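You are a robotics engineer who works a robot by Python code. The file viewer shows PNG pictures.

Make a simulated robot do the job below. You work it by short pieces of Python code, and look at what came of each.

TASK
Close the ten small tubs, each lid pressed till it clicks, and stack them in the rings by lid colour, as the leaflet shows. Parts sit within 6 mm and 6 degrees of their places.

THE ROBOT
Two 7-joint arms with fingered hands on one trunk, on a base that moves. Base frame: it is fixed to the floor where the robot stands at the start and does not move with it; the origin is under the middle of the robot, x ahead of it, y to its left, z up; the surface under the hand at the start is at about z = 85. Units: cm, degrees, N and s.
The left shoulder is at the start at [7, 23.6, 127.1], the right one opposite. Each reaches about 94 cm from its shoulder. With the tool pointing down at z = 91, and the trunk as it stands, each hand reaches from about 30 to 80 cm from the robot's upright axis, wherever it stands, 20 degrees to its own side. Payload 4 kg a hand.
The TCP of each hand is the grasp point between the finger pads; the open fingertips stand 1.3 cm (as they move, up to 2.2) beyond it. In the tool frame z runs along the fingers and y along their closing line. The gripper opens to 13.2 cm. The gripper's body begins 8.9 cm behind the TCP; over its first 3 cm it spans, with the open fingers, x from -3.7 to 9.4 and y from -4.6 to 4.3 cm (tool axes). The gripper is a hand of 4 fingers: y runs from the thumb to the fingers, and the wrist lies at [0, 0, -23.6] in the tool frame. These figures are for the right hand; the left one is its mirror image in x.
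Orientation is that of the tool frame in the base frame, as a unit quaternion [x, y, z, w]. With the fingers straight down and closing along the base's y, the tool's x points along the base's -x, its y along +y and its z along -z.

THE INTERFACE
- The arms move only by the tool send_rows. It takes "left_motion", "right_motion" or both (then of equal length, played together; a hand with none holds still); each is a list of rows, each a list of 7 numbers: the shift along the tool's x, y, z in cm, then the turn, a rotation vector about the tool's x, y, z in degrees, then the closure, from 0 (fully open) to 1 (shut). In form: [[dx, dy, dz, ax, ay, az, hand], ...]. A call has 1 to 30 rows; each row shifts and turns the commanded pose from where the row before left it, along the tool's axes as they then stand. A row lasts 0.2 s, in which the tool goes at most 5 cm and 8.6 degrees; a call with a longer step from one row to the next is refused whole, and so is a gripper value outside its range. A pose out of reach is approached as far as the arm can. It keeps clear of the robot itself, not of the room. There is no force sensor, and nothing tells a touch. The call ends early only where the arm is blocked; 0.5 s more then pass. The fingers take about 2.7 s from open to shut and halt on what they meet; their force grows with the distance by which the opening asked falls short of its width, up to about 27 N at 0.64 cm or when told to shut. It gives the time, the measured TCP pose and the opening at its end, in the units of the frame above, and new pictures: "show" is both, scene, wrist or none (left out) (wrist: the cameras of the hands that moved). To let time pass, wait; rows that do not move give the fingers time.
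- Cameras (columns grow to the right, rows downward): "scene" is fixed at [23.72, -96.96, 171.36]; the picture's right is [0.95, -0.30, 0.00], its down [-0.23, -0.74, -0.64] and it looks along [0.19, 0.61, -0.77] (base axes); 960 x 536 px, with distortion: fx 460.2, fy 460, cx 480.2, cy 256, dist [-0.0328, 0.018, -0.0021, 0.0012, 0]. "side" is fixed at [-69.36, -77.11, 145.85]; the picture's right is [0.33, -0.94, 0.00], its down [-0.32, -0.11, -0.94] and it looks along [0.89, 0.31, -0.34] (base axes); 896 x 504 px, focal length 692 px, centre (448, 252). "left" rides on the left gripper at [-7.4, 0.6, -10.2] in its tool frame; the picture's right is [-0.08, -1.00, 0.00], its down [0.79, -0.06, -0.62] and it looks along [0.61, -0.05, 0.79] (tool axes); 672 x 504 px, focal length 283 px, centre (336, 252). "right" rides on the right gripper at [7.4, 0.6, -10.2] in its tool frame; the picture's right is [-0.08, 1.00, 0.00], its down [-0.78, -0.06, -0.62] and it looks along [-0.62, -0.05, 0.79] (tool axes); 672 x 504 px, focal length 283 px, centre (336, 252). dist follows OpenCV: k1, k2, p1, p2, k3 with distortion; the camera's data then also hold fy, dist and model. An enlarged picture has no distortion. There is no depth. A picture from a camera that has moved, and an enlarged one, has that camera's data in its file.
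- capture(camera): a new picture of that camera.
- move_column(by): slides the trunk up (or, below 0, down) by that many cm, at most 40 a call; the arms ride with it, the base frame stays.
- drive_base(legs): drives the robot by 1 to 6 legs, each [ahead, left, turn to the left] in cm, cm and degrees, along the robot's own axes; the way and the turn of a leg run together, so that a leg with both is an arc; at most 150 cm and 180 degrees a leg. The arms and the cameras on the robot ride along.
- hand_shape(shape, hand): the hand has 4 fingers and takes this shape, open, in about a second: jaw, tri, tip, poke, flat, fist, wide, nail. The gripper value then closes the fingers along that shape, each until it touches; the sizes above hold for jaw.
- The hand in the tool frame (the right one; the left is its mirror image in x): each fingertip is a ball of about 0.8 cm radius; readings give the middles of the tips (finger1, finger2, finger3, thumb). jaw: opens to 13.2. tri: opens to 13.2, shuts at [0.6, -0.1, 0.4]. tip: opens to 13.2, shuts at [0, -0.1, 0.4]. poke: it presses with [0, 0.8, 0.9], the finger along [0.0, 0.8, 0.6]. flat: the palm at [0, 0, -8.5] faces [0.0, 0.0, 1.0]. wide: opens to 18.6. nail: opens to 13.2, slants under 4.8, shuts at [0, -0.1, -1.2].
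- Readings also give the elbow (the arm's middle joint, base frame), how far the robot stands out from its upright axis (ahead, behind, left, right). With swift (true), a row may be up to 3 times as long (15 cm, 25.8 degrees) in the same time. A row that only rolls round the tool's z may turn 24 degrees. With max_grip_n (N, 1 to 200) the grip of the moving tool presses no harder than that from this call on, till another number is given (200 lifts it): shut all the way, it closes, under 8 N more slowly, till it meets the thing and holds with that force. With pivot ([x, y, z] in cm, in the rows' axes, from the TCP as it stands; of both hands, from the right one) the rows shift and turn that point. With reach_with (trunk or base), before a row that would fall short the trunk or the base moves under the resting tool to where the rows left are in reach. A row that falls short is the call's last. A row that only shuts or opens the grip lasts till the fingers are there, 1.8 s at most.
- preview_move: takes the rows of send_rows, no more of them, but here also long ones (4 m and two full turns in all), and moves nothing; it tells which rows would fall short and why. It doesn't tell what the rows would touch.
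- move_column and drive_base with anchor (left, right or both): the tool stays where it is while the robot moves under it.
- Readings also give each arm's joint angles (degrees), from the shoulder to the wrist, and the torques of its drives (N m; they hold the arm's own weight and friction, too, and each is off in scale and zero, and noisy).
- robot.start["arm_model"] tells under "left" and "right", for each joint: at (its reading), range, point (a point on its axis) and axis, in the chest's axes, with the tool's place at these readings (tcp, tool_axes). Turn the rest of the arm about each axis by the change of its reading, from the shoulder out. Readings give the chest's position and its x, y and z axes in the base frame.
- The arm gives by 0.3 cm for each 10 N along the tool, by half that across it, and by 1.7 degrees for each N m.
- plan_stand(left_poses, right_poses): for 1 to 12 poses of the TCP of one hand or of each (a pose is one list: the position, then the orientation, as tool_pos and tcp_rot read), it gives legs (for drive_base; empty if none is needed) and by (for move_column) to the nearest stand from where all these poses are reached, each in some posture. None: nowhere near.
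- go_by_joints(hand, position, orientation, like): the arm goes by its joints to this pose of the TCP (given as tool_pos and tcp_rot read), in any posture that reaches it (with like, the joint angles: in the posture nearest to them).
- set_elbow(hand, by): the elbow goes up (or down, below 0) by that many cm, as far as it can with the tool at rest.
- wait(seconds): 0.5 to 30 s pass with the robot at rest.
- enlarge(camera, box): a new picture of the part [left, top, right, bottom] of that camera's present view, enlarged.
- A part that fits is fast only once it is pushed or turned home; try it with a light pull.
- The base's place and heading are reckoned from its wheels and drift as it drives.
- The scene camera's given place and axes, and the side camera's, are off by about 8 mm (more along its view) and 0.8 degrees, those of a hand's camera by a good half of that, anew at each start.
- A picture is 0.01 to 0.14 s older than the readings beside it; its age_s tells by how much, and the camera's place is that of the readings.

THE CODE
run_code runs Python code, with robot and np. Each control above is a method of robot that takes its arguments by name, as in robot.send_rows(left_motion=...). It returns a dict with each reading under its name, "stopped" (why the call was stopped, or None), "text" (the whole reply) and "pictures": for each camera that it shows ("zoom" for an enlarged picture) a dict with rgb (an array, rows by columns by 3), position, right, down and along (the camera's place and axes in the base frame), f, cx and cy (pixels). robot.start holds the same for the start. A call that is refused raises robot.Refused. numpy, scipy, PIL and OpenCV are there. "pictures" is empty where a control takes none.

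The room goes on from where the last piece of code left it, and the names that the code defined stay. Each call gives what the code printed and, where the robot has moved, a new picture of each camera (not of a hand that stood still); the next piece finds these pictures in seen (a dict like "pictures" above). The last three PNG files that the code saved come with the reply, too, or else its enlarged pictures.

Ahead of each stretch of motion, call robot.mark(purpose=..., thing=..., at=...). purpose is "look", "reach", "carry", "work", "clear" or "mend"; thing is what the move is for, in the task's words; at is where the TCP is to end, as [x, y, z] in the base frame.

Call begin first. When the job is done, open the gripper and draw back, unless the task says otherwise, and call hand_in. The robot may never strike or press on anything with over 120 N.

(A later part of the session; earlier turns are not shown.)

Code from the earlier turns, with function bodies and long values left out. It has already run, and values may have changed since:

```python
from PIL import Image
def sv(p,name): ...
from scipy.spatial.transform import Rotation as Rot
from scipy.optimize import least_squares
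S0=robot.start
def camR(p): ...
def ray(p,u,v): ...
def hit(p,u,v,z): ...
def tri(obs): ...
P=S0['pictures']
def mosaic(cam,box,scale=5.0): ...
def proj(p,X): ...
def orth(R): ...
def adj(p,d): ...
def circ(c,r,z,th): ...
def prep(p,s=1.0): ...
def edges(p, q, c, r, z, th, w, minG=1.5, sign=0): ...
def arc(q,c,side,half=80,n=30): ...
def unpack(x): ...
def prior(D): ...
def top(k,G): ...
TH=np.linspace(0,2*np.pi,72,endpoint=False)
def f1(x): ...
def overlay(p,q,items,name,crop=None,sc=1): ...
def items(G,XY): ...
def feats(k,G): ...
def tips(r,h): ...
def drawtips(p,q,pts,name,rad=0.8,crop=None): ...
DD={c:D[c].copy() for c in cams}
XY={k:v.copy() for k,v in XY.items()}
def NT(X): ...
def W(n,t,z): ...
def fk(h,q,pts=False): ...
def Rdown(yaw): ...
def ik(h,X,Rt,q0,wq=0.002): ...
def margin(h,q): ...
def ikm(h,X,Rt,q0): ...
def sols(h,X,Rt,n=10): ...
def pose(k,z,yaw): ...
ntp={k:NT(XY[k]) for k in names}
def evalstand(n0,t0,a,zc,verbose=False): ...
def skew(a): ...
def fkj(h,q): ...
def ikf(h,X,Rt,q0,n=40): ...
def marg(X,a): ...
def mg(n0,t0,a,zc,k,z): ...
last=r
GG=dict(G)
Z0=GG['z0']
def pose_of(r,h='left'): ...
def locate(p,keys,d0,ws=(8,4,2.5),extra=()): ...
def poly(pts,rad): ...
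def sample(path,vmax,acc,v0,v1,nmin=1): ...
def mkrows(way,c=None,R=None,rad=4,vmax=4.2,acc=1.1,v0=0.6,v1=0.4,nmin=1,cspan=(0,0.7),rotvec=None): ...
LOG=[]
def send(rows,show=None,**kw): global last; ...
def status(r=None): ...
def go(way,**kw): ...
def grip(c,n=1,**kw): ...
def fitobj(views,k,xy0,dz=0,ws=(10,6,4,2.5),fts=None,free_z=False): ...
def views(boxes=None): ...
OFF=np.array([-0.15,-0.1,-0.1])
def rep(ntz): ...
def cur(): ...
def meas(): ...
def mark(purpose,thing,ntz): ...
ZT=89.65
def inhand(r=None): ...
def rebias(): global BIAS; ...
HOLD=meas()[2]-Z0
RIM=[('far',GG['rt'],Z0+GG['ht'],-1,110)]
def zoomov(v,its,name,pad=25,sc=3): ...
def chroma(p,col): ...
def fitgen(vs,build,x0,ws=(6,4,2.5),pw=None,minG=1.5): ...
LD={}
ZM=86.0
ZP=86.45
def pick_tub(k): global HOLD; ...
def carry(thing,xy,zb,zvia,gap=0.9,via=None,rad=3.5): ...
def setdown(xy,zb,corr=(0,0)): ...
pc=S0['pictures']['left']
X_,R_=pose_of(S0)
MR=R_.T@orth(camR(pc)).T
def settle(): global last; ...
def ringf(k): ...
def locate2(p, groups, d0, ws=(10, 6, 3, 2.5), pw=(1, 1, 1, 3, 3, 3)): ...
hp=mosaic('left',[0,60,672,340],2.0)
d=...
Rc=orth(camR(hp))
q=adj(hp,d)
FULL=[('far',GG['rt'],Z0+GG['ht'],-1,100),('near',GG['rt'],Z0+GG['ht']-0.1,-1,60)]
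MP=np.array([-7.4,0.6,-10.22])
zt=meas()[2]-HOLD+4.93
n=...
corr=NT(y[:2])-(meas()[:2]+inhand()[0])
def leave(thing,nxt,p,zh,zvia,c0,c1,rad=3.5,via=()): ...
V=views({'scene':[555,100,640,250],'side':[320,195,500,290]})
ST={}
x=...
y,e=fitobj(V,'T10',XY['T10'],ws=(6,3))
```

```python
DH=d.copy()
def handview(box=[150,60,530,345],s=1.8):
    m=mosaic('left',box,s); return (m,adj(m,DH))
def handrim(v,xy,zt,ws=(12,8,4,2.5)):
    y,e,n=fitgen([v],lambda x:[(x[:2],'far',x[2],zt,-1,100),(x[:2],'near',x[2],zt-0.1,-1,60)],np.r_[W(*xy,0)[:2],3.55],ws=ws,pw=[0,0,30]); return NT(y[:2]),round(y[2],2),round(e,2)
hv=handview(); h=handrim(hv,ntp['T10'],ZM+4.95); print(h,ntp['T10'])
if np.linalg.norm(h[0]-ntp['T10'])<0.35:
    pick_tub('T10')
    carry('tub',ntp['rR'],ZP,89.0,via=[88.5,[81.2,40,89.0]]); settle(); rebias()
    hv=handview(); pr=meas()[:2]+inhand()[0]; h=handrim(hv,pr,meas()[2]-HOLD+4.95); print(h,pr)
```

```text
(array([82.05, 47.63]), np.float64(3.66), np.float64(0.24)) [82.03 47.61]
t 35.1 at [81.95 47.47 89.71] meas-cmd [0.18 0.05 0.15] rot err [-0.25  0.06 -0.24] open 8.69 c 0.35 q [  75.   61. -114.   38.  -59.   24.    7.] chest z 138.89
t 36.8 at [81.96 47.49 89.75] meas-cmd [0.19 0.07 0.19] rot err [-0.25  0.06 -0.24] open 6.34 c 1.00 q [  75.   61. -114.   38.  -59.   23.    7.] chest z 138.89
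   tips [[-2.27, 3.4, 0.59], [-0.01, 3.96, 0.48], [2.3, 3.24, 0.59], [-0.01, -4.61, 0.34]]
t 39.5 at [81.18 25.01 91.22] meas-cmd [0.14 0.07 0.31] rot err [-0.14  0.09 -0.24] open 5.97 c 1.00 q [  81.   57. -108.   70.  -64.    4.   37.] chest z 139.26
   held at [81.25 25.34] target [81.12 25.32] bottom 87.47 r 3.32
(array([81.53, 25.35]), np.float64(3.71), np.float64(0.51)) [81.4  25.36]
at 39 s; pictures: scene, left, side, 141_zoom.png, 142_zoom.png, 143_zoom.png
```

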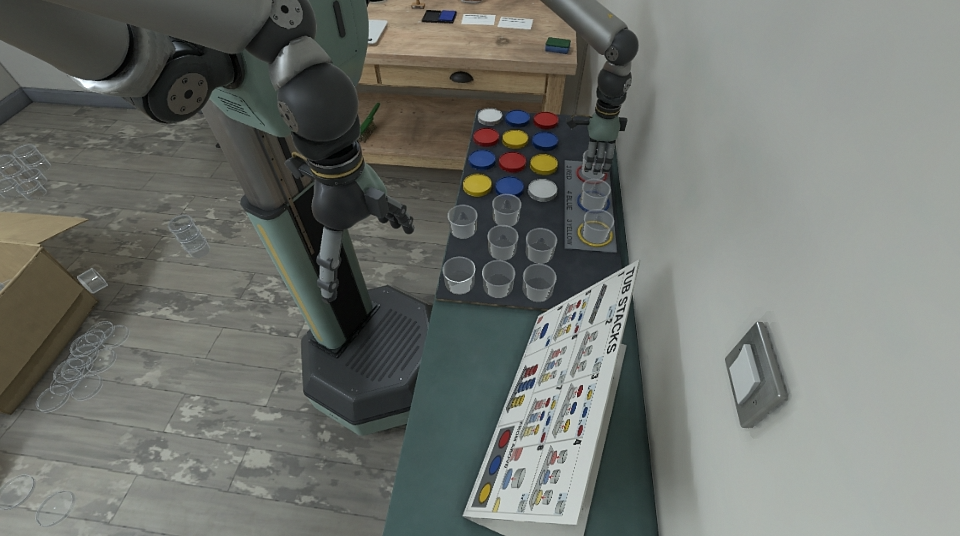

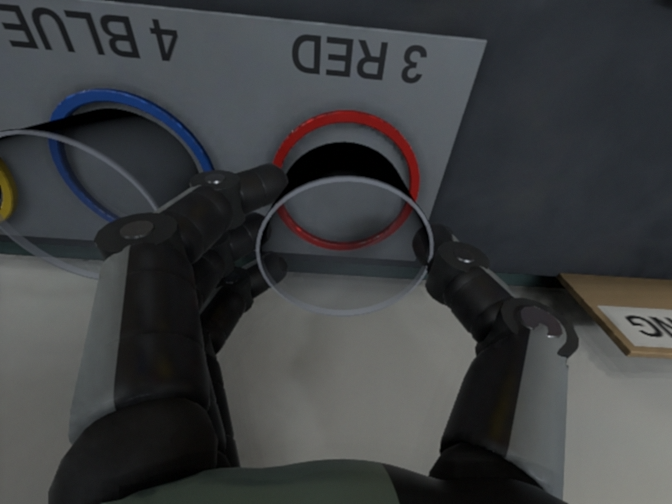

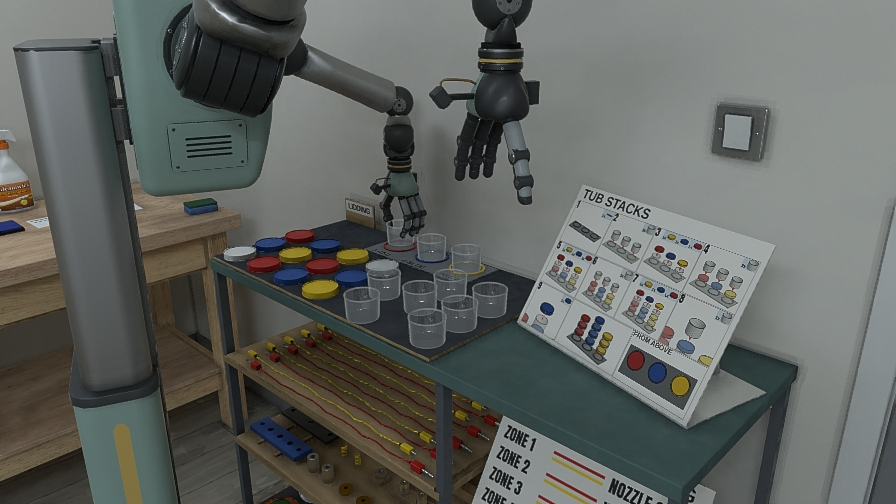

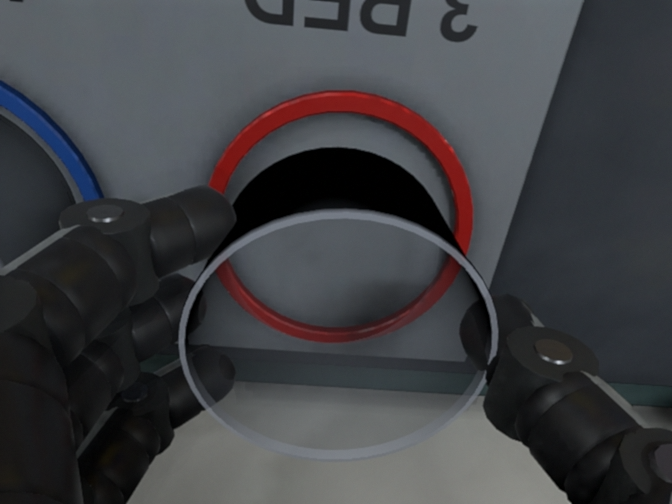

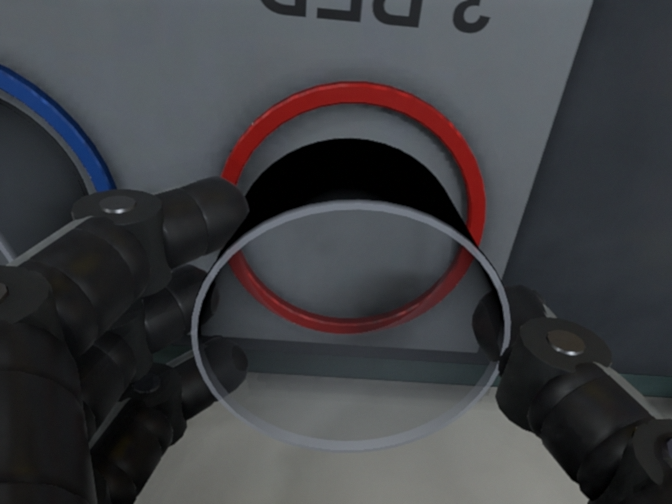

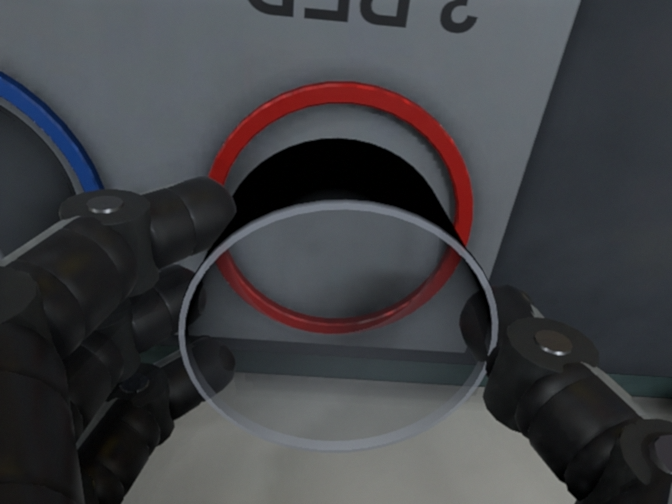

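```python
c=robot.capture(camera='left'); print(c.keys())
r=robot.wait(seconds=0.5); p=robot.capture(camera='left')['pictures']['left']
X_,R_=pose_of(r); print(R_.T@(np.array(p['position'])-X_), NT(X_)+OFF, NT(p['position']),NT(c['pictures']['left']['position']))
last=r; status()
hv=handview()
y,e,n=fitgen([(chroma(hv[0],'R'),hv[1])],lambda x:[(x[:2],)+f[1:] for f in ringf('rR')],XY['rR'],ws=(8,4,2.5),minG=3); print('ring',NT(y),e,ntp['rR'])
pr=meas()[:2]+inhand()[0]
for dz in (0,0.1,0.2): print(handrim(hv,pr,meas()[2]-HOLD+4.95+dz),pr)
V=views({'scene':[560,130,640,210],'side':[365,195,455,275]})
x,e=fitobj(V,'T9',W(*pr,0)[:2],dz=meas()[2]-HOLD-ZM,ws=(5,3),fts=[('far',GG['rt'],Z0+GG['ht'],-1,110),('near',GG['rb'],Z0,-1,60)],free_z=True); print(NT(x),e,meas()[2]-HOLD-ZM)
its=[(x[:2],GG['rt'],Z0+GG['ht']+x[2]),(x[:2],GG['rb'],Z0+x[2])]
zoomov(V[0],its,'a.png'); zoomov(V[1],its,'b.png')
```

```text
dict_keys(['stopped', 'text', 'taken', 'pictures'])
[ -7.26   0.63 -10.15] [81.2  25.   91.22] [ 74.1   24.53 101.48] [ 74.08  24.54 101.49]
t 40.0 at [81.2  25.   91.22] meas-cmd [0.16 0.07 0.31] rot err [-0.14  0.09 -0.24] open 5.97 c 1.00 q [  81.   57. -108.   70.  -64.    4.   37.] chest z 139.26
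ring [81.16 25.39] 0.26814113647270815 [81.12 25.32]
(array([81.55, 25.33]), np.float64(3.74), np.float64(0.28)) [81.26 25.34]
(array([81.46, 25.32]), np.float64(3.7), np.float64(0.29)) [81.26 25.34]
(array([81.38, 25.31]), np.float64(3.66), np.float64(0.29)) [81.26 25.34]
[81.37 25.28  1.57] 0.23629497107576927 1.4699999999999989
at 40 s; pictures: scene, side, a.png, b.png
```

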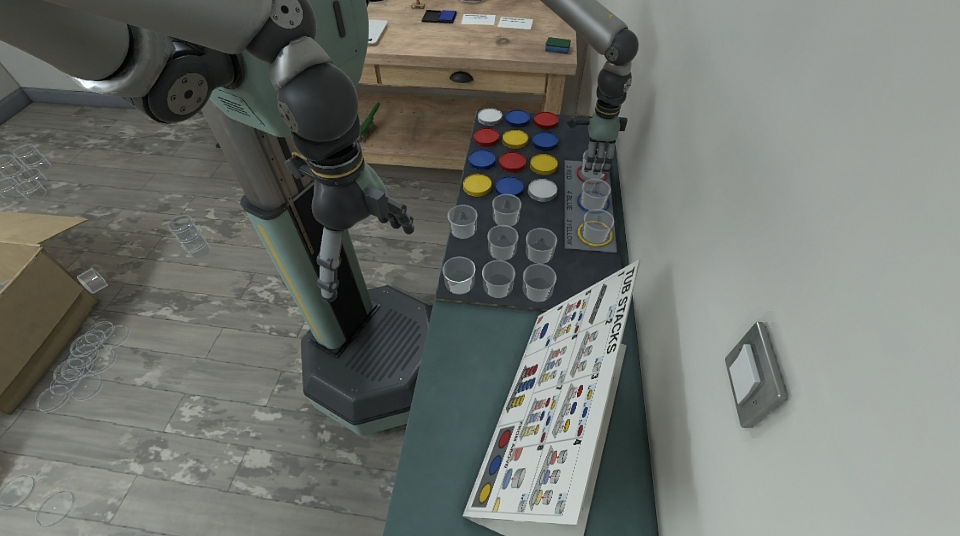

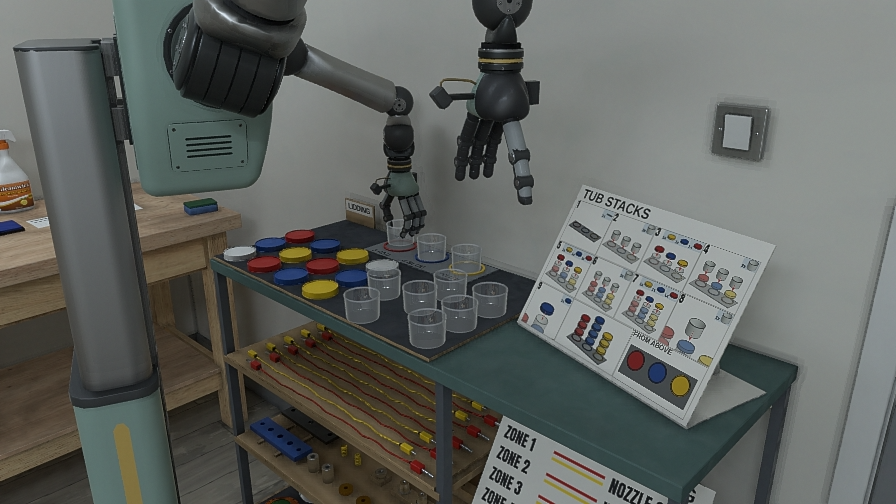

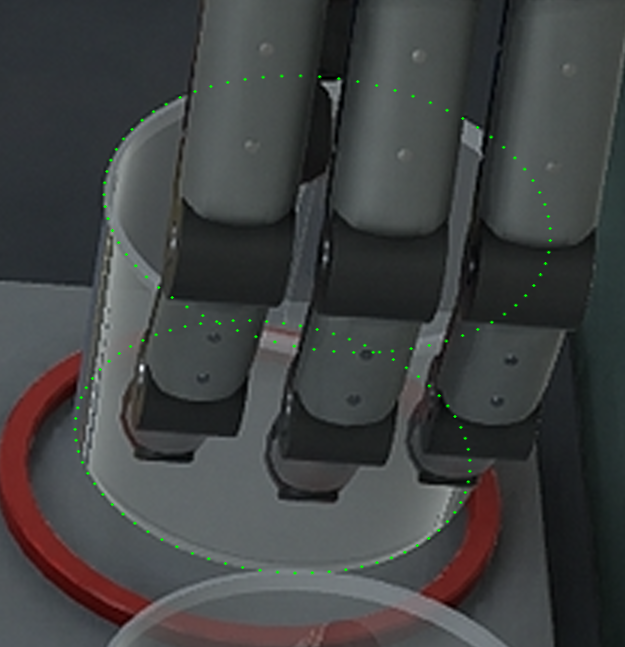

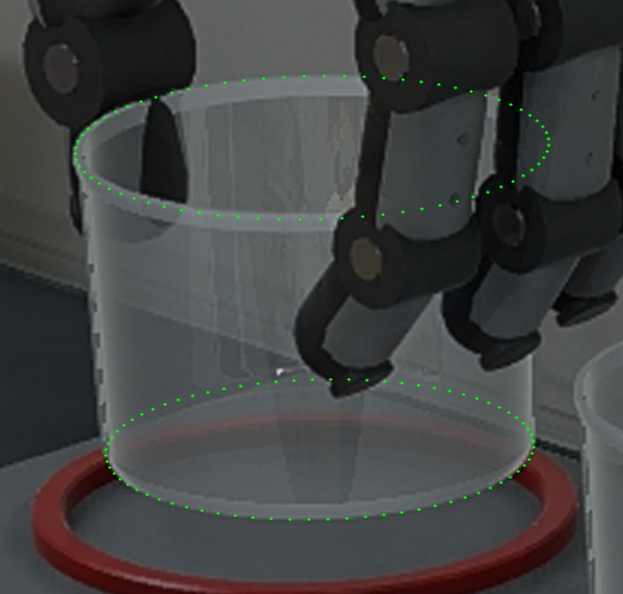

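```python
MP=np.array([-7.32,0.61,-10.22])
def lower(dxy,dz,vmax=0.45):
    a=cur(); b=a+np.r_[dxy,0]
    go([b-[0,0,min(0.25,dz/3)],b-[0,0,dz]],vmax=vmax,v0=0.3,v1=0.25,rad=0.1)
lower([-0.21,0.05],1.23)
BIAS=np.array([0.13,0.09,0.22])
leave('tub','red lid',ntp['R1']+[0,-0.1],90.3,95.0,0.35,0.31)
V=views({'scene':[520,100,640,250],'side':[270,205,500,290]})
for k in ('rY','rB','rR'):
    x,e=fitobj(V,'T9',XY[k],dz=0.4,ws=(6,3),fts=RIM,free_z=True); print(k,NT(x),e,ntp[k]); ST[k]=NT(x[:2])
def lidf(c,zb): return [(c,'far',3.715,zb+1.38,-1,85),(c,'near',3.945,zb,-1,85)]
def fitlid(vs,col,xy,zb,free_z=False,ws=(6,4,2.5)):
    y,e,n=fitgen([(chroma(p,col),q) for p,q in vs],lambda x:lidf(x[:2],x[2]),np.r_[W(*xy,0)[:2],zb],ws=ws,pw=[0,0,0.1 if free_z else 1000],minG=2); return NT(y),round(e,2),n
print('lid',fitlid(V,'R',ntp['R1'],ZM),ntp['R1'])
hv=handview(); print('lid by hand',fitlid([hv],'R',ntp['R1'],ZM,ws=(12,8,4,2.5))); sv(V[1][0],'a.png')
```

```text
t 40.9 at [81.   25.04 90.01] meas-cmd [0.17 0.06 0.33] rot err [-0.14  0.09 -0.24] open 5.94 c 1.00 q [  79.   56. -108.   70.  -63.    3.   37.] chest z 139.27
t 42.6 at [81.03 25.07 89.98] meas-cmd [0.19 0.08 0.3 ] rot err [-0.14  0.09 -0.24] open 8.66 c 0.35 q [  79.   56. -108.   69.  -63.    4.   37.] chest z 139.26
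   tips [[-2.39, 5.16, 0.59], [-0.04, 5.08, 0.46], [2.31, 5.03, 0.5], [0.07, -5.43, 0.26]]
t 45.7 at [67.66 49.79 90.14] meas-cmd [0.16 0.06 0.06] rot err [-0.25  0.06 -0.24] open 9.01 c 0.31 q [  74.   90. -109.   81.  -55.    5.   14.] chest z 139.26
rY [81.21  2.54  0.37] 0.1935343401171069 [81.11  2.3 ]
rB [81.07 13.94  0.38] 0.3461305053787864 [81.11 13.81]
rR [81.1  25.28  0.41] 0.3093556707457951 [81.12 25.32]
lid (array([67.63, 49.9 , 86.  ]), np.float64(0.26), 122) [67.64 49.92]
lid by hand (array([67.56, 49.95, 86.  ]), np.float64(0.43), 41)
at 46 s; pictures: scene, left, side, a.png
```

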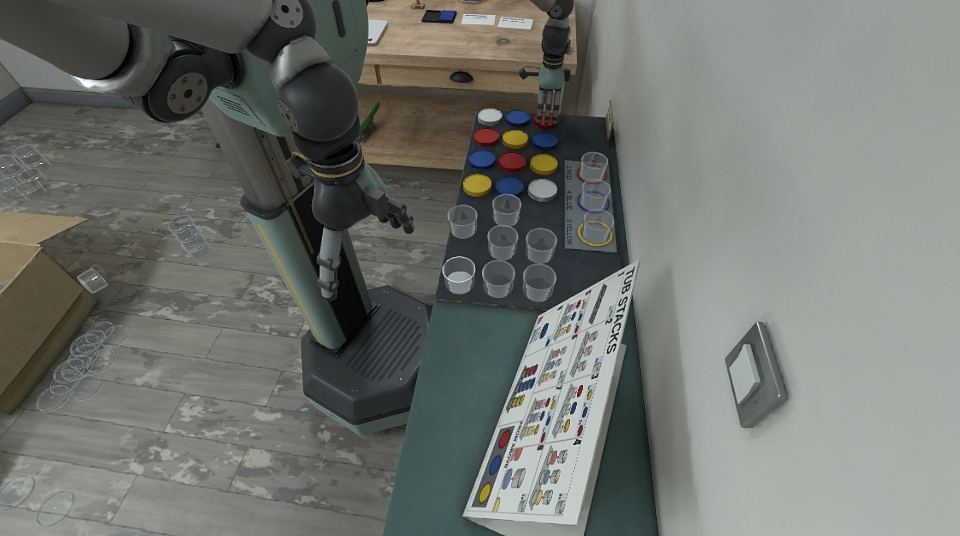

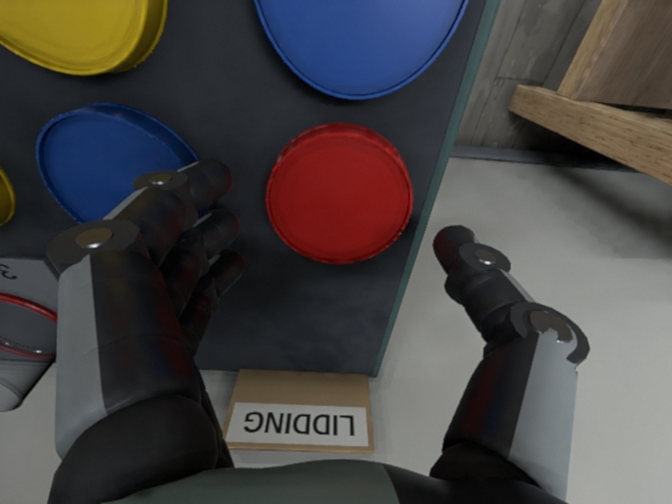

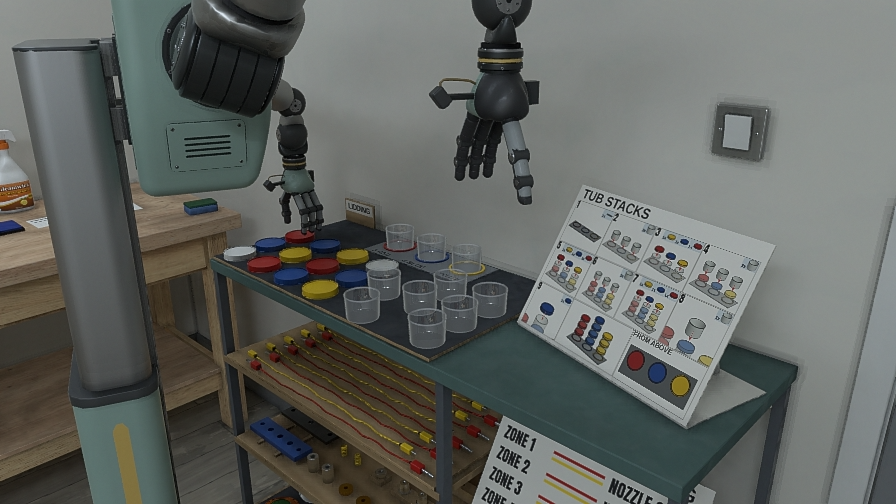

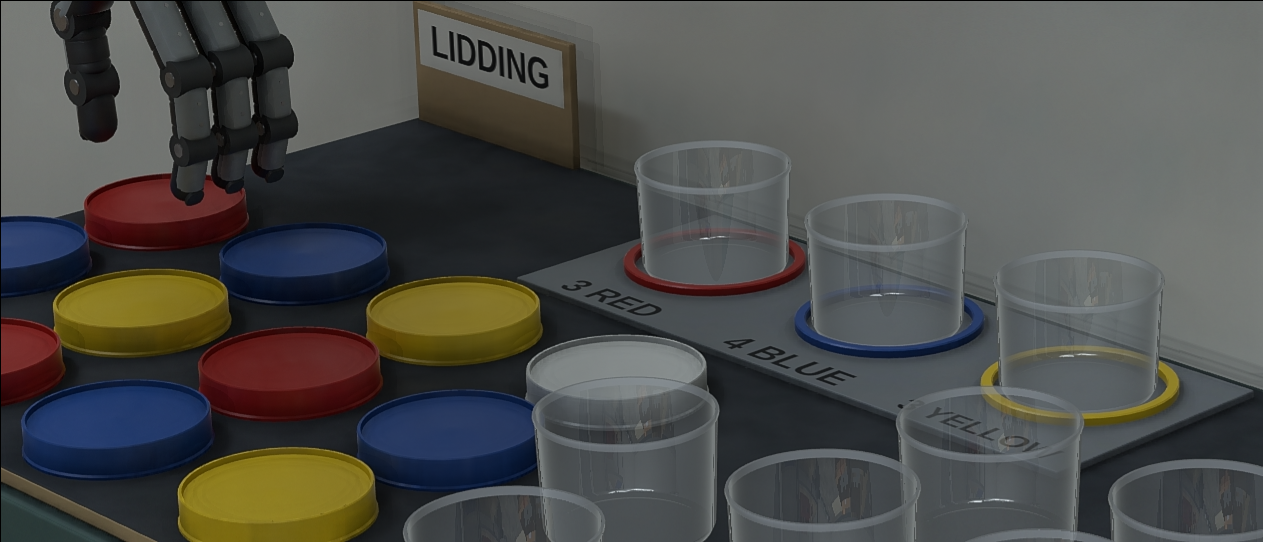

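```python
ZL=87.45
rebias(); p=ntp['R1']+[-0.03,-0.12]
mark('reach','red lid',[*p,ZL])
go([[*p,ZL]],vmax=1.1,v1=0.3)
grip(1.0,max_grip_n=15); HOLD=meas()[2]-ZM; print(inhand(),HOLD)
V=views({'scene':[520,95,580,140],'side':[265,205,335,255]})
print(fitlid(V,'R',ntp['R1'],ZM,True),meas()[:2]+inhand()[0])
Image.fromarray(robot.enlarge(camera='side',box=[265,205,340,250])['pictures']['zoom']['rgb']).save('a.png')
```

```text
t 46.8 at [67.81 49.74 87.45] meas-cmd [0.18 0.09 0.17] rot err [-0.14  0.09 -0.24] open 9.02 c 0.31 q [  71.   87. -111.   78.  -50.    7.   16.] chest z 139.26
t 48.3 at [67.81 49.77 87.45] meas-cmd [0.18 0.12 0.17] rot err [-0.14  0.09 -0.24] open 7.17 c 1.00 q [  71.   87. -111.   78.  -50.    7.   16.] chest z 139.26
   tips [[-2.26, 3.98, 0.62], [0.02, 4.58, 0.46], [2.26, 3.76, 0.6], [0.09, -5.02, 0.41]]
(array([-0.2 ,  0.26]), np.float64(3.961116500578771)) 1.4500000000000028
(array([67.61, 49.93, 85.99]), np.float64(0.25), 90) [67.61 50.03]
at 48 s; pictures: scene, left, side, a.png
```

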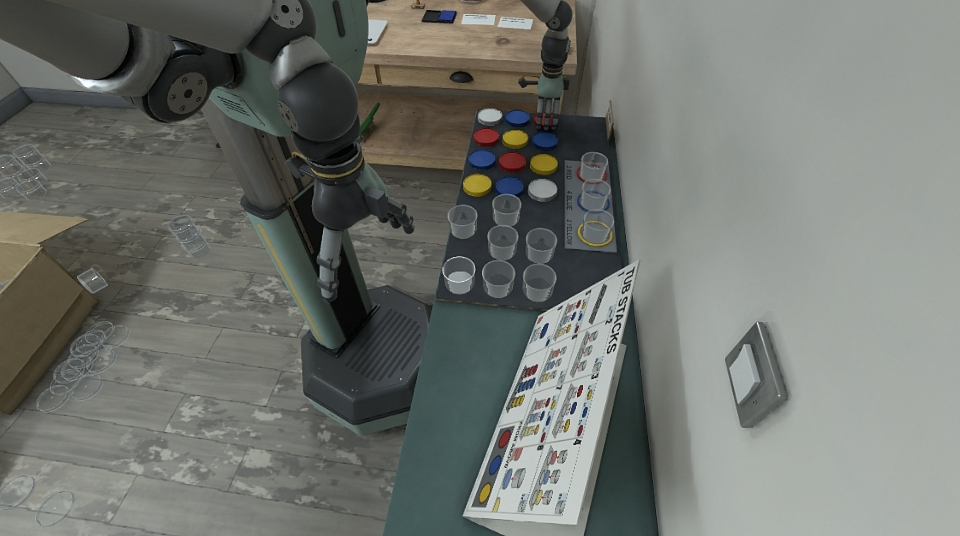

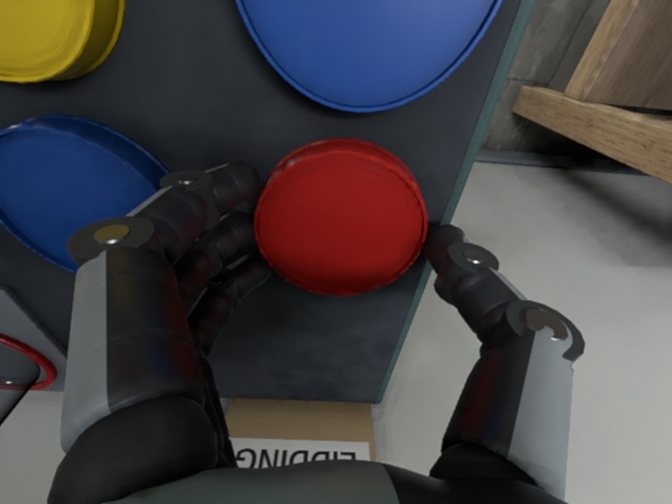

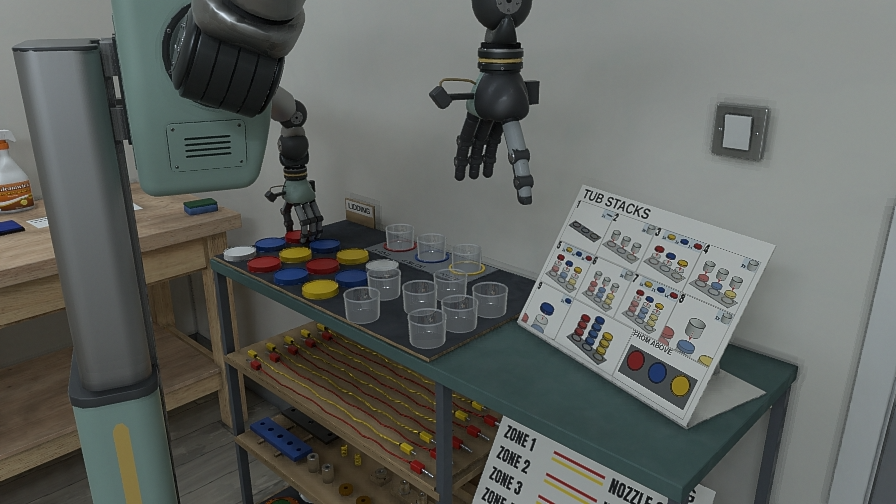

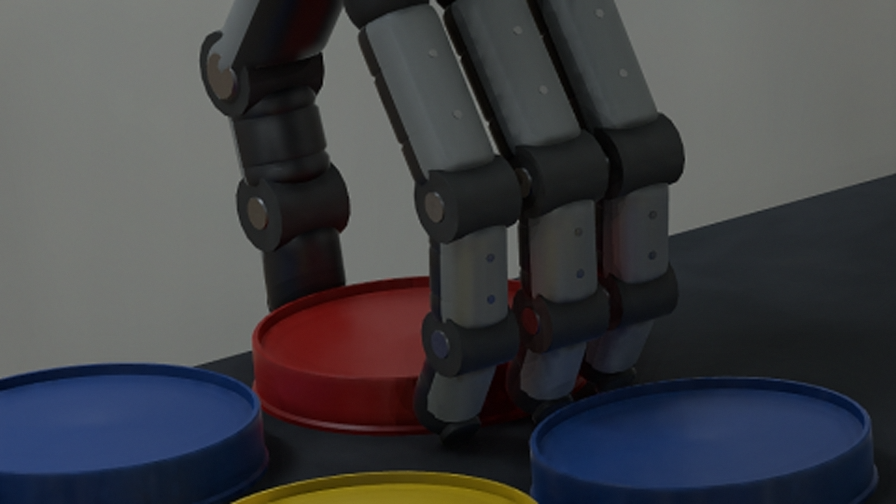

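```python
BIAS=np.array([0.16,0.08,0.2])
def rebias(): pass
def carry(thing,xy,zb,zvia,gap=0.9,via=None,rad=3.5):
    o,_=inhand(); a=cur(); tg=xy-o
    mark('carry',thing,[*tg,zb+HOLD])
    if via is None: way=[[a[0],a[1],zvia+HOLD],[*tg,zvia+HOLD]]
    else: way=[[a[0],a[1],via[0]+HOLD]]+[[*v[:2],v[2]+HOLD] for v in via[1:]]+[[*tg,zvia+HOLD]]
    go(way+[[*tg,zb+gap+HOLD]],rad=rad)
    print('   held at',meas()[:2]+inhand()[0],'target',xy,'bottom',round(meas()[2]-HOLD,2),'r',round(inhand()[1],2))
ZRIM=ZP+5.0
carry('red lid',ST['rR'],ZRIM,94.3,gap=0.7,via=[92],rad=3)
def stackviews(xy,z0,z1):
    out=[]
    for c in ('scene','side'):
        q=adj(P[c],DD[c]); u=np.concatenate([proj(q,circ(W(*xy,0),5,z,TH)) for z in (z0,z1)]); lo=u.min(0)-5; hi=u.max(0)+5
        m=mosaic(c,[lo[0],lo[1],hi[0],hi[1]],6); out.append((m,adj(m,DD[c])))
    return out
V=stackviews(ST['rR'],86,95); pr=meas()[:2]+inhand()[0]
f=fitlid(V,'R',pr,meas()[2]-HOLD,True); print('fixed',f)
hv=handview(); print('hand',fitlid([hv],'R',pr,f[0][2],False,ws=(12,8,4,2.5)),fitlid([hv],'R',pr,f[0][2],True,ws=(12,8,4,2.5)))
c=W(*f[0][:2],0); its=[(c,3.715,f[0][2]+1.38),(c,3.945,f[0][2]),(W(*ST['rR'],0),3.64,ZRIM-0.05)]
zoomov(V[0],its,'a.png',40); zoomov(V[1],its,'b.png',40); zoomov(hv,its,'c.png',60,2)
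```

```text
t 51.1 at [81.13 24.83 93.69] meas-cmd [-0.   -0.1   0.29] rot err [-0.16  0.2  -0.24] open 6.74 c 1.00 q [  79.   59. -100.   72.  -70.    1.   35.] chest z 139.23
   held at [81.08 25.05] target [81.1  25.28] bottom 92.24 r 3.68
fixed (array([81.16, 25.08, 92.49]), np.float64(0.3), 83)
hand (array([81.09, 25.27, 92.49]), np.float64(0.76), 63) (array([81.11, 25.28, 92.44]), np.float64(0.25), 63)
at 51 s; pictures: scene, left, side, a.png, b.png, c.png
```

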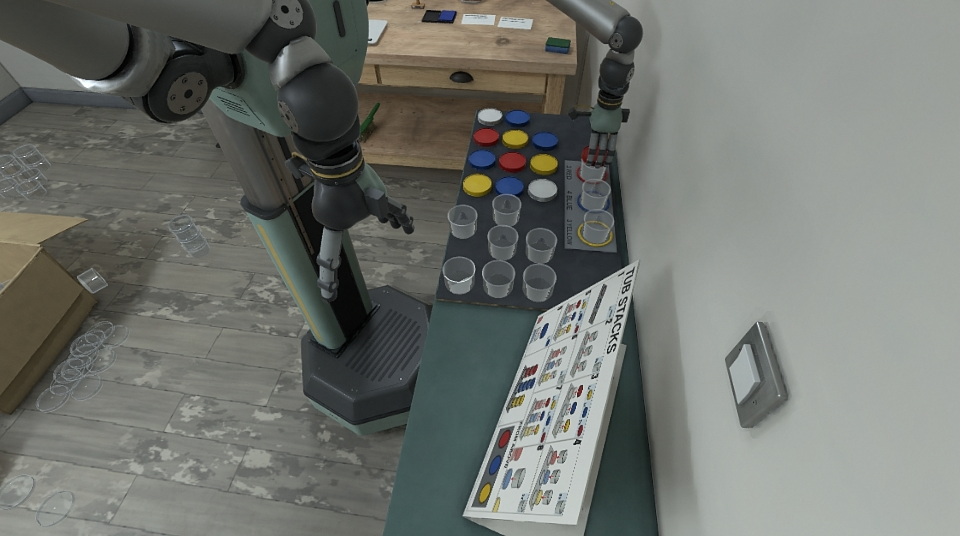

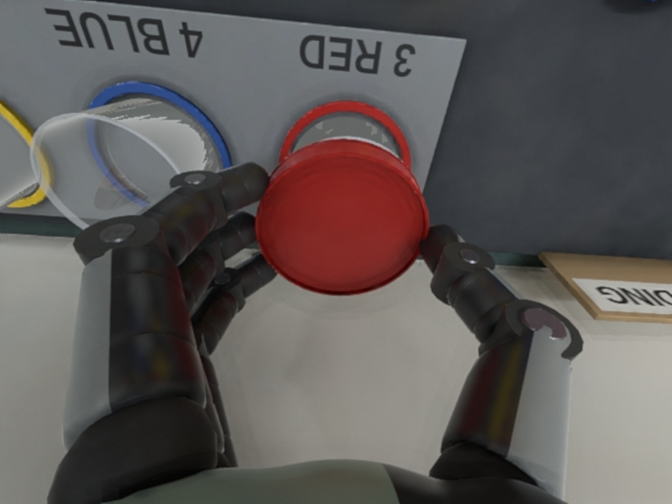

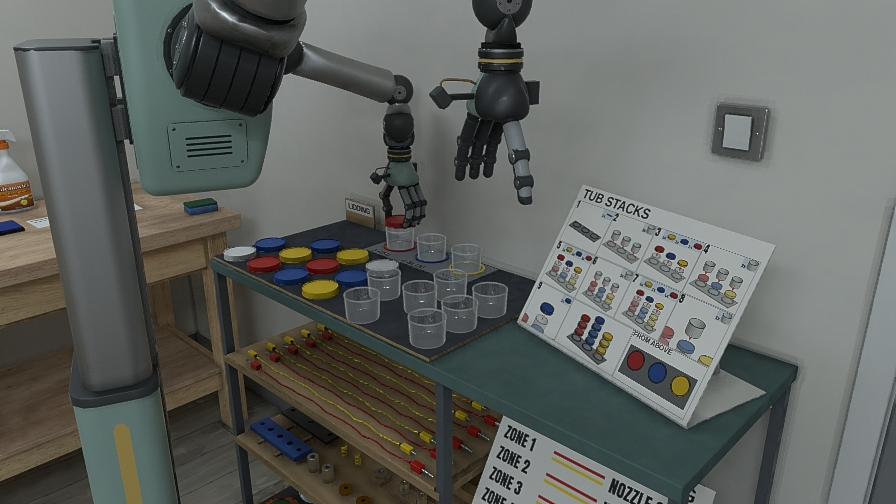

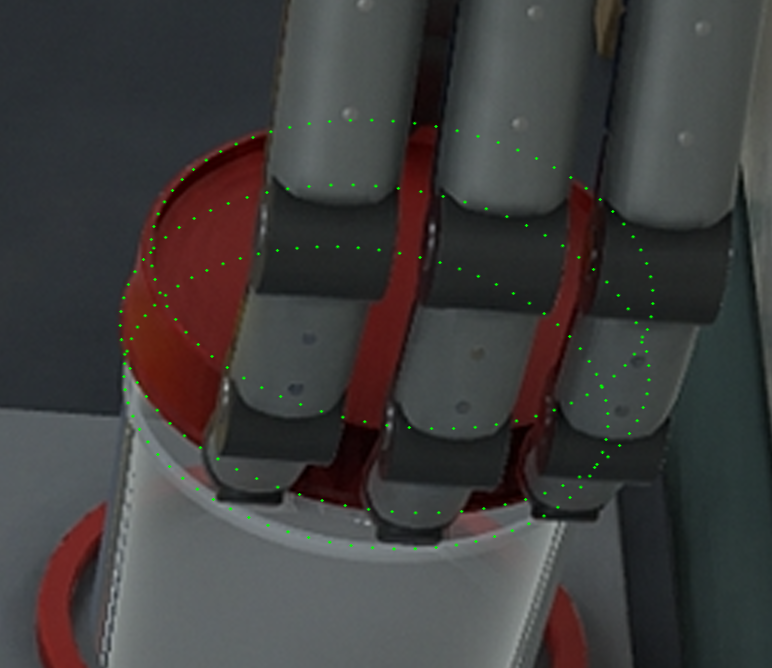

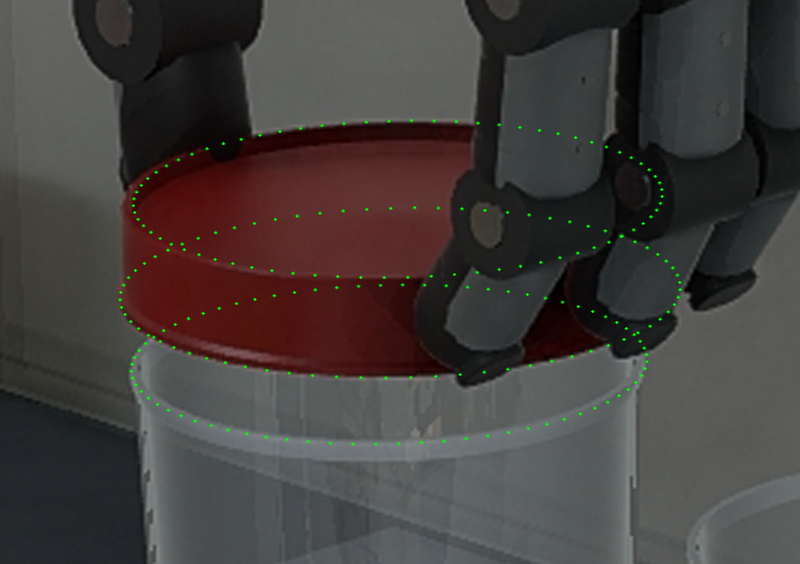

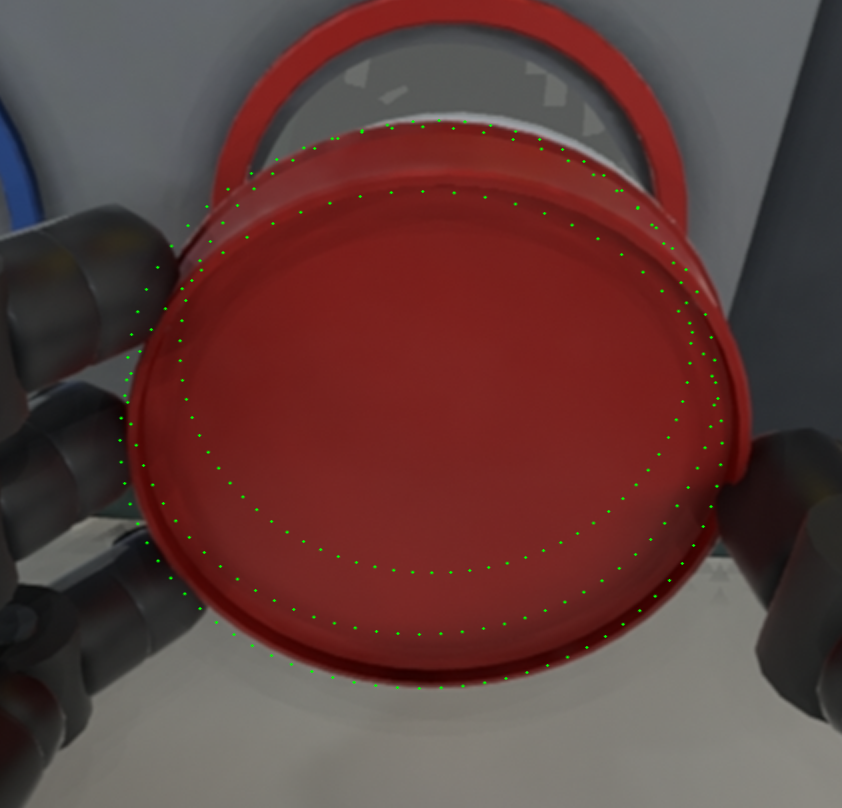

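```python
def circ(c,r,z,th):
    dx,dy=r*np.cos(th),r*np.sin(th); zz=np.full(len(th),float(z))
    if len(c)==4: zz=zz+c[2]*dx+c[3]*dy
    return np.c_[c[0]+dx,c[1]+dy,zz]
def lidf5(x):
    a,b=np.radians(x[3:5])
    return [(np.r_[x[0]-a*1.38,x[1]-b*1.38,a,b],'far',3.715,x[2]+1.38,-1,85),(np.r_[x[0],x[1],a,b],'near',3.945,x[2],-1,85)]
def fitlid5(vs,col,xy,zb,ws=(8,5,3,2.5)):
    y,e,n=fitgen([(chroma(p,col),q) for p,q in vs],lidf5,np.r_[W(*xy,0)[:2],zb,0,0],ws=ws,pw=[0,0,0,0.2,0.2],minG=2)
    return np.r_[NT(y[:3]),NT(y[3:5])],round(e,2),n,y
def handloc(keys=('rR','rB','rY'),extra=(),box=[0,30,672,345],s=1.8):
    m=mosaic('left',box,s)
    d,e,n=locate2(m,[(k[1],ringf(k)) for k in keys]+list(extra),DH,ws=(12,8,4,2.5),pw=(2,2,4,8,8,8)); print('   hand cam',NT(d[:3]-DH[:3]),NT(d[3:]-DH[3:]),round(e,2),n)
    return (m,adj(m,d))
hv=handloc(('rR','rB'))
for nm,vs in (('fixed',V),('hand',[hv]),('all',V+[hv])):
    f=fitlid5(vs,'R',pr,92.45); print(nm,f[:3])
its=[(c,r,z) for c,_,r,z,_,_ in lidf5(f[3])]+[(W(*ST['rR'],0),3.64,ZRIM-0.05)]
zoomov(V[0],its,'a.png',40); zoomov(V[1],its,'b.png',40); zoomov(hv,its,'c.png',60,2); print(last['left_fingertips'])
```

```text
hand cam [ 0.05 -0.22  0.02] [-0.05  0.01 -0.04] 0.27 122
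fixed (array([81.15, 25.07, 92.49, -0.41, -0.38]), np.float64(0.23), 83)
hand (array([81.16, 25.05, 92.46, -0.1 , -0.17]), np.float64(0.24), 65)
all (array([81.14, 25.05, 92.49, -0.44, -0.39]), np.float64(0.25), 144)
[[-2.32, 3.64, 0.48], [0.01, 4.26, 0.53], [2.31, 3.58, 0.47], [-0.07, -4.7, 0.33]]
at 51 s; pictures: a.png, b.png, c.png
```

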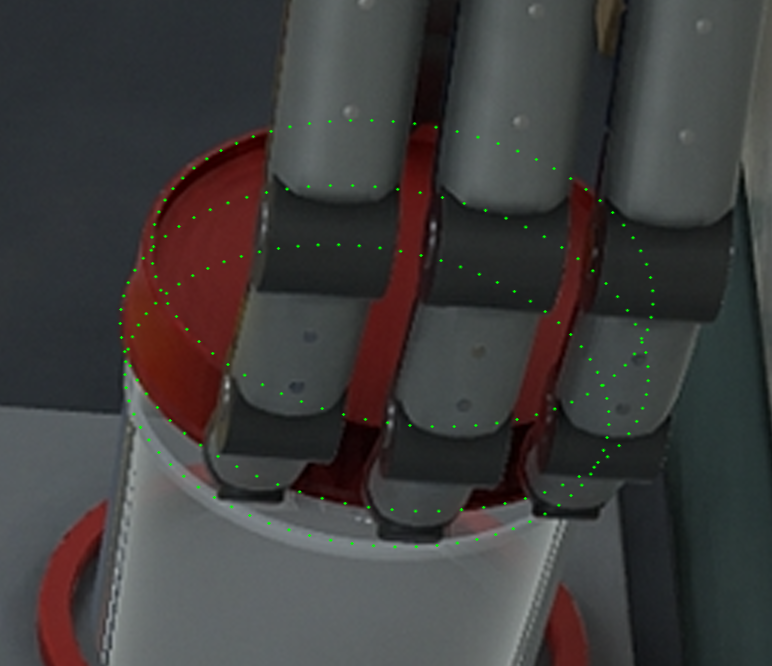

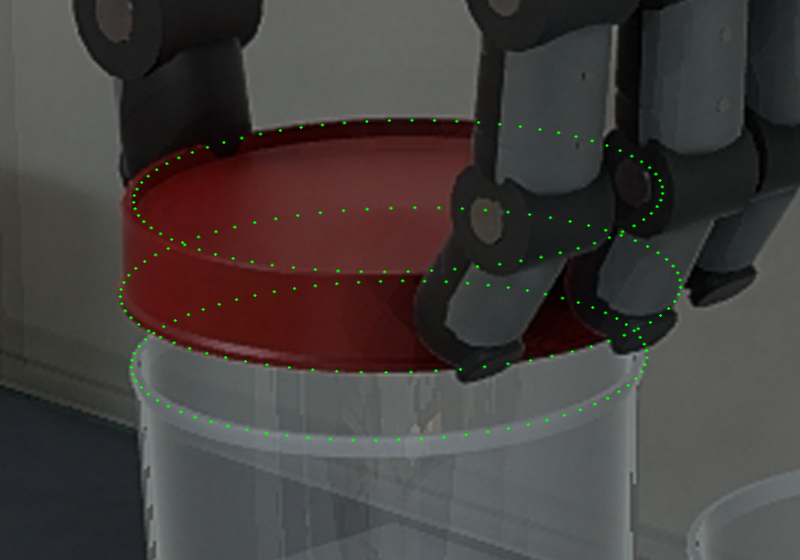

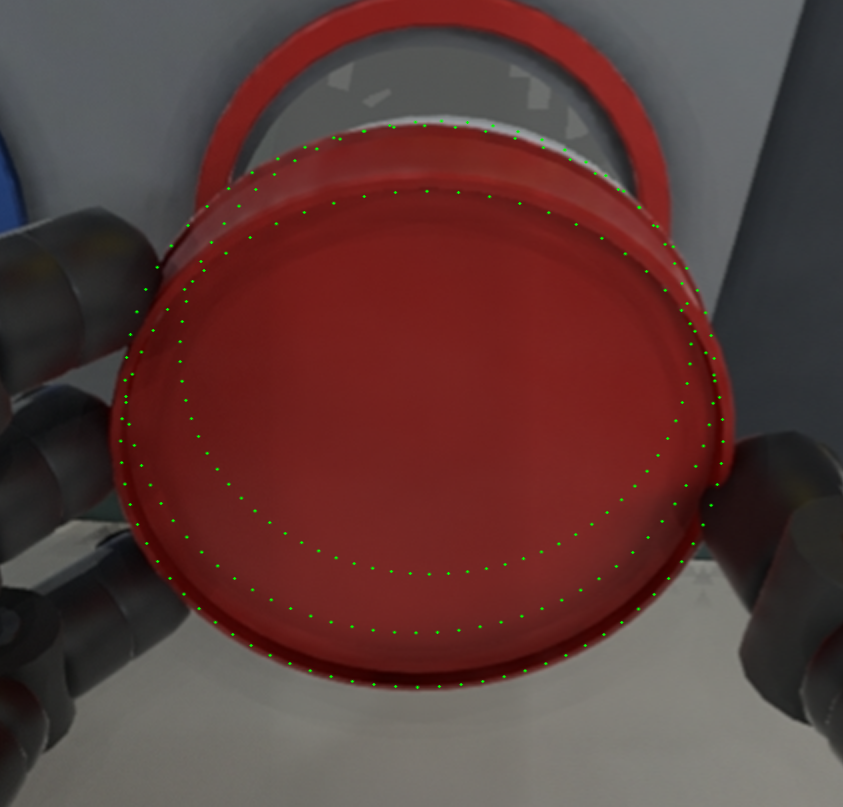

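```python
mark('work','red lid',[*cur()[:2],91.6])
zc0=cur()[2]; zl0=92.49
lower([-0.04,0.23],1.95)
def lidcheck(col,xy,zb,show=True):
    V=stackviews(xy,zb-5,zb+3); f=fitlid5(V,col,xy,zb); print('   lid',f[:3])
    if show:
        its=[(c,r,z) for c,_,r,z,_,_ in lidf5(f[3])]; zoomov(V[1],its,'a.png',110,2)
    return f[0],V
f,V=lidcheck('R',ST['rR'],90.6); print('commanded bottom',zl0+cur()[2]-zc0, last['left_fingertips'], last['left_joint torques'])
```

```text
t 52.4 at [81.12 25.17 91.79] meas-cmd [0.03 0.   0.34] rot err [-0.25  0.06 -0.24] open 6.75 c 1.00 q [  77.   58. -100.   70.  -68.    1.   34.] chest z 139.24
   lid (array([81.13, 25.37, 90.57, -0.21, -0.46]), np.float64(0.29), 81)
commanded bottom 90.53999999999999 [[-2.32, 3.64, 0.48], [0.01, 4.26, 0.53], [2.31, 3.58, 0.47], [-0.07, -4.7, 0.33]] [20.0, 5.16, 9.21, -0.81, 0.01, 0.02, 0.09]
at 52 s; pictures: scene, left, side, a.png
```

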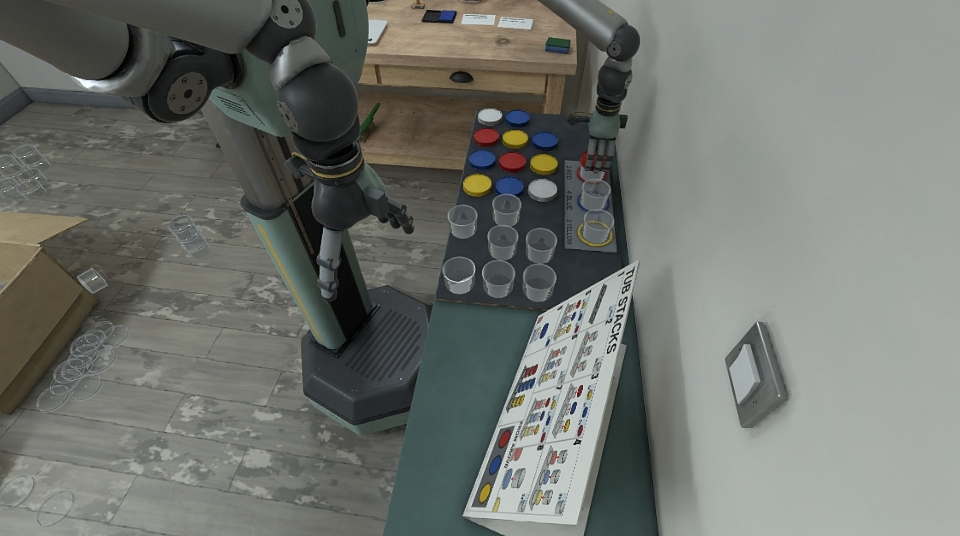

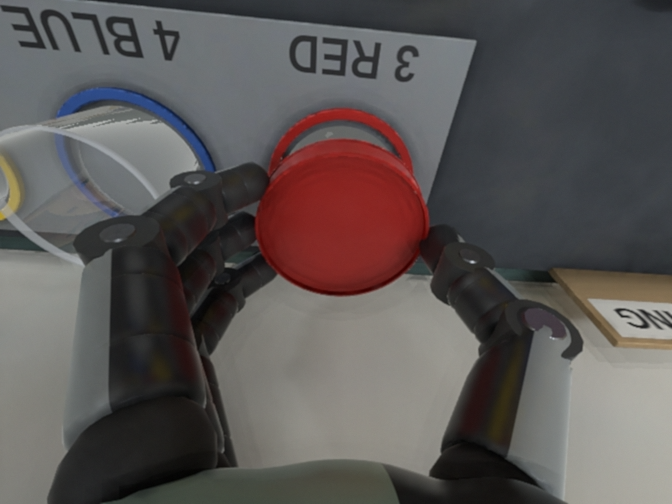

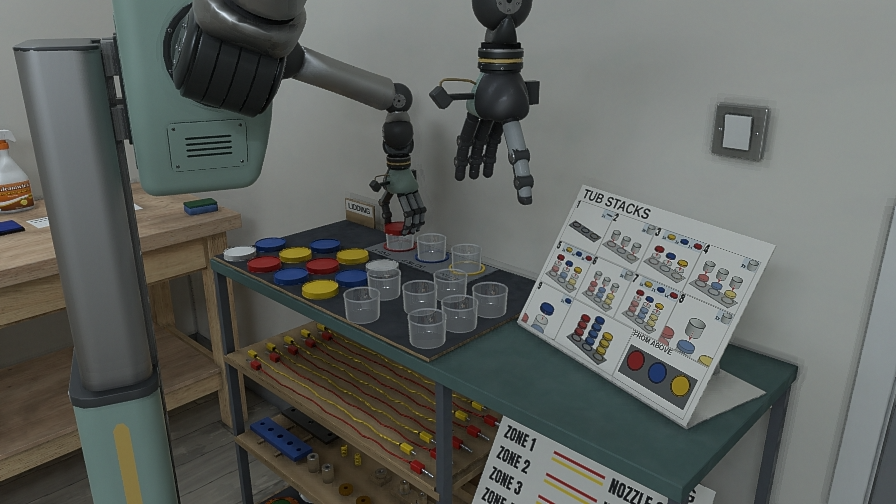

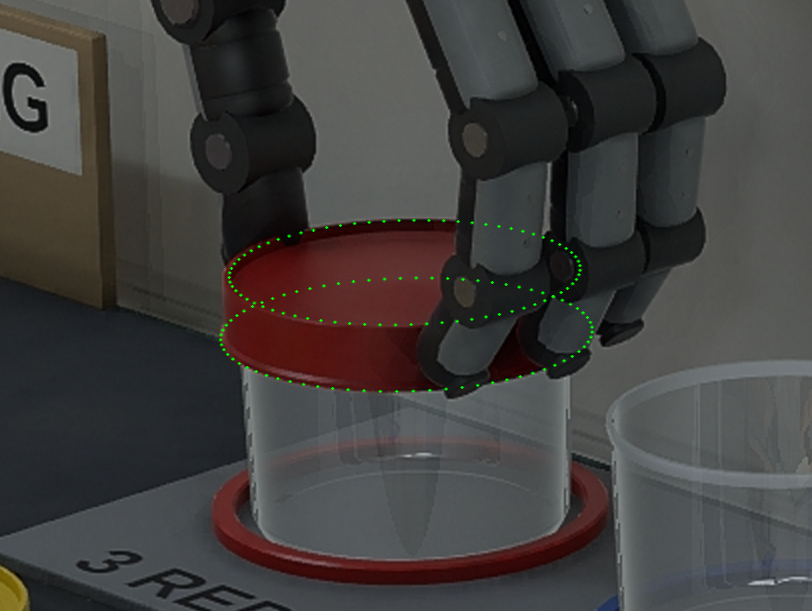

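```python
print([l[1]['left_joint torques'] for l in LOG[-2:]])
lower([0,-0.05],0.7,vmax=0.3)
f,V=lidcheck('R',ST['rR'],90.45); print('commanded bottom',zl0+cur()[2]-zc0, last['left_fingertips'], last['left_joint torques'])
```

```text
[[21.75, 4.58, 10.7, -0.84, 0.03, 0.09, 0.04], [20.0, 5.16, 9.21, -0.81, 0.01, 0.02, 0.09]]
t 53.1 at [81.31 25.06 91.64] meas-cmd [ 0.22 -0.05  0.89] rot err [-0.2  -0.16 -0.24] open 6.7 c 1.00 q [  77.   57. -100.   69.  -67.    1.   34.] chest z 139.36
   lid (array([81.14, 25.33, 90.42, -0.15, -0.11]), np.float64(0.27), 84)
commanded bottom 89.84 [[-2.32, 3.64, 0.48], [0.01, 4.26, 0.53], [2.36, 3.47, 0.43], [-0.01, -4.83, 0.3]] [15.28, 3.16, 7.07, -1.12, 0.51, 0.22, 0.01]
at 53 s; pictures: scene, side, a.png
```

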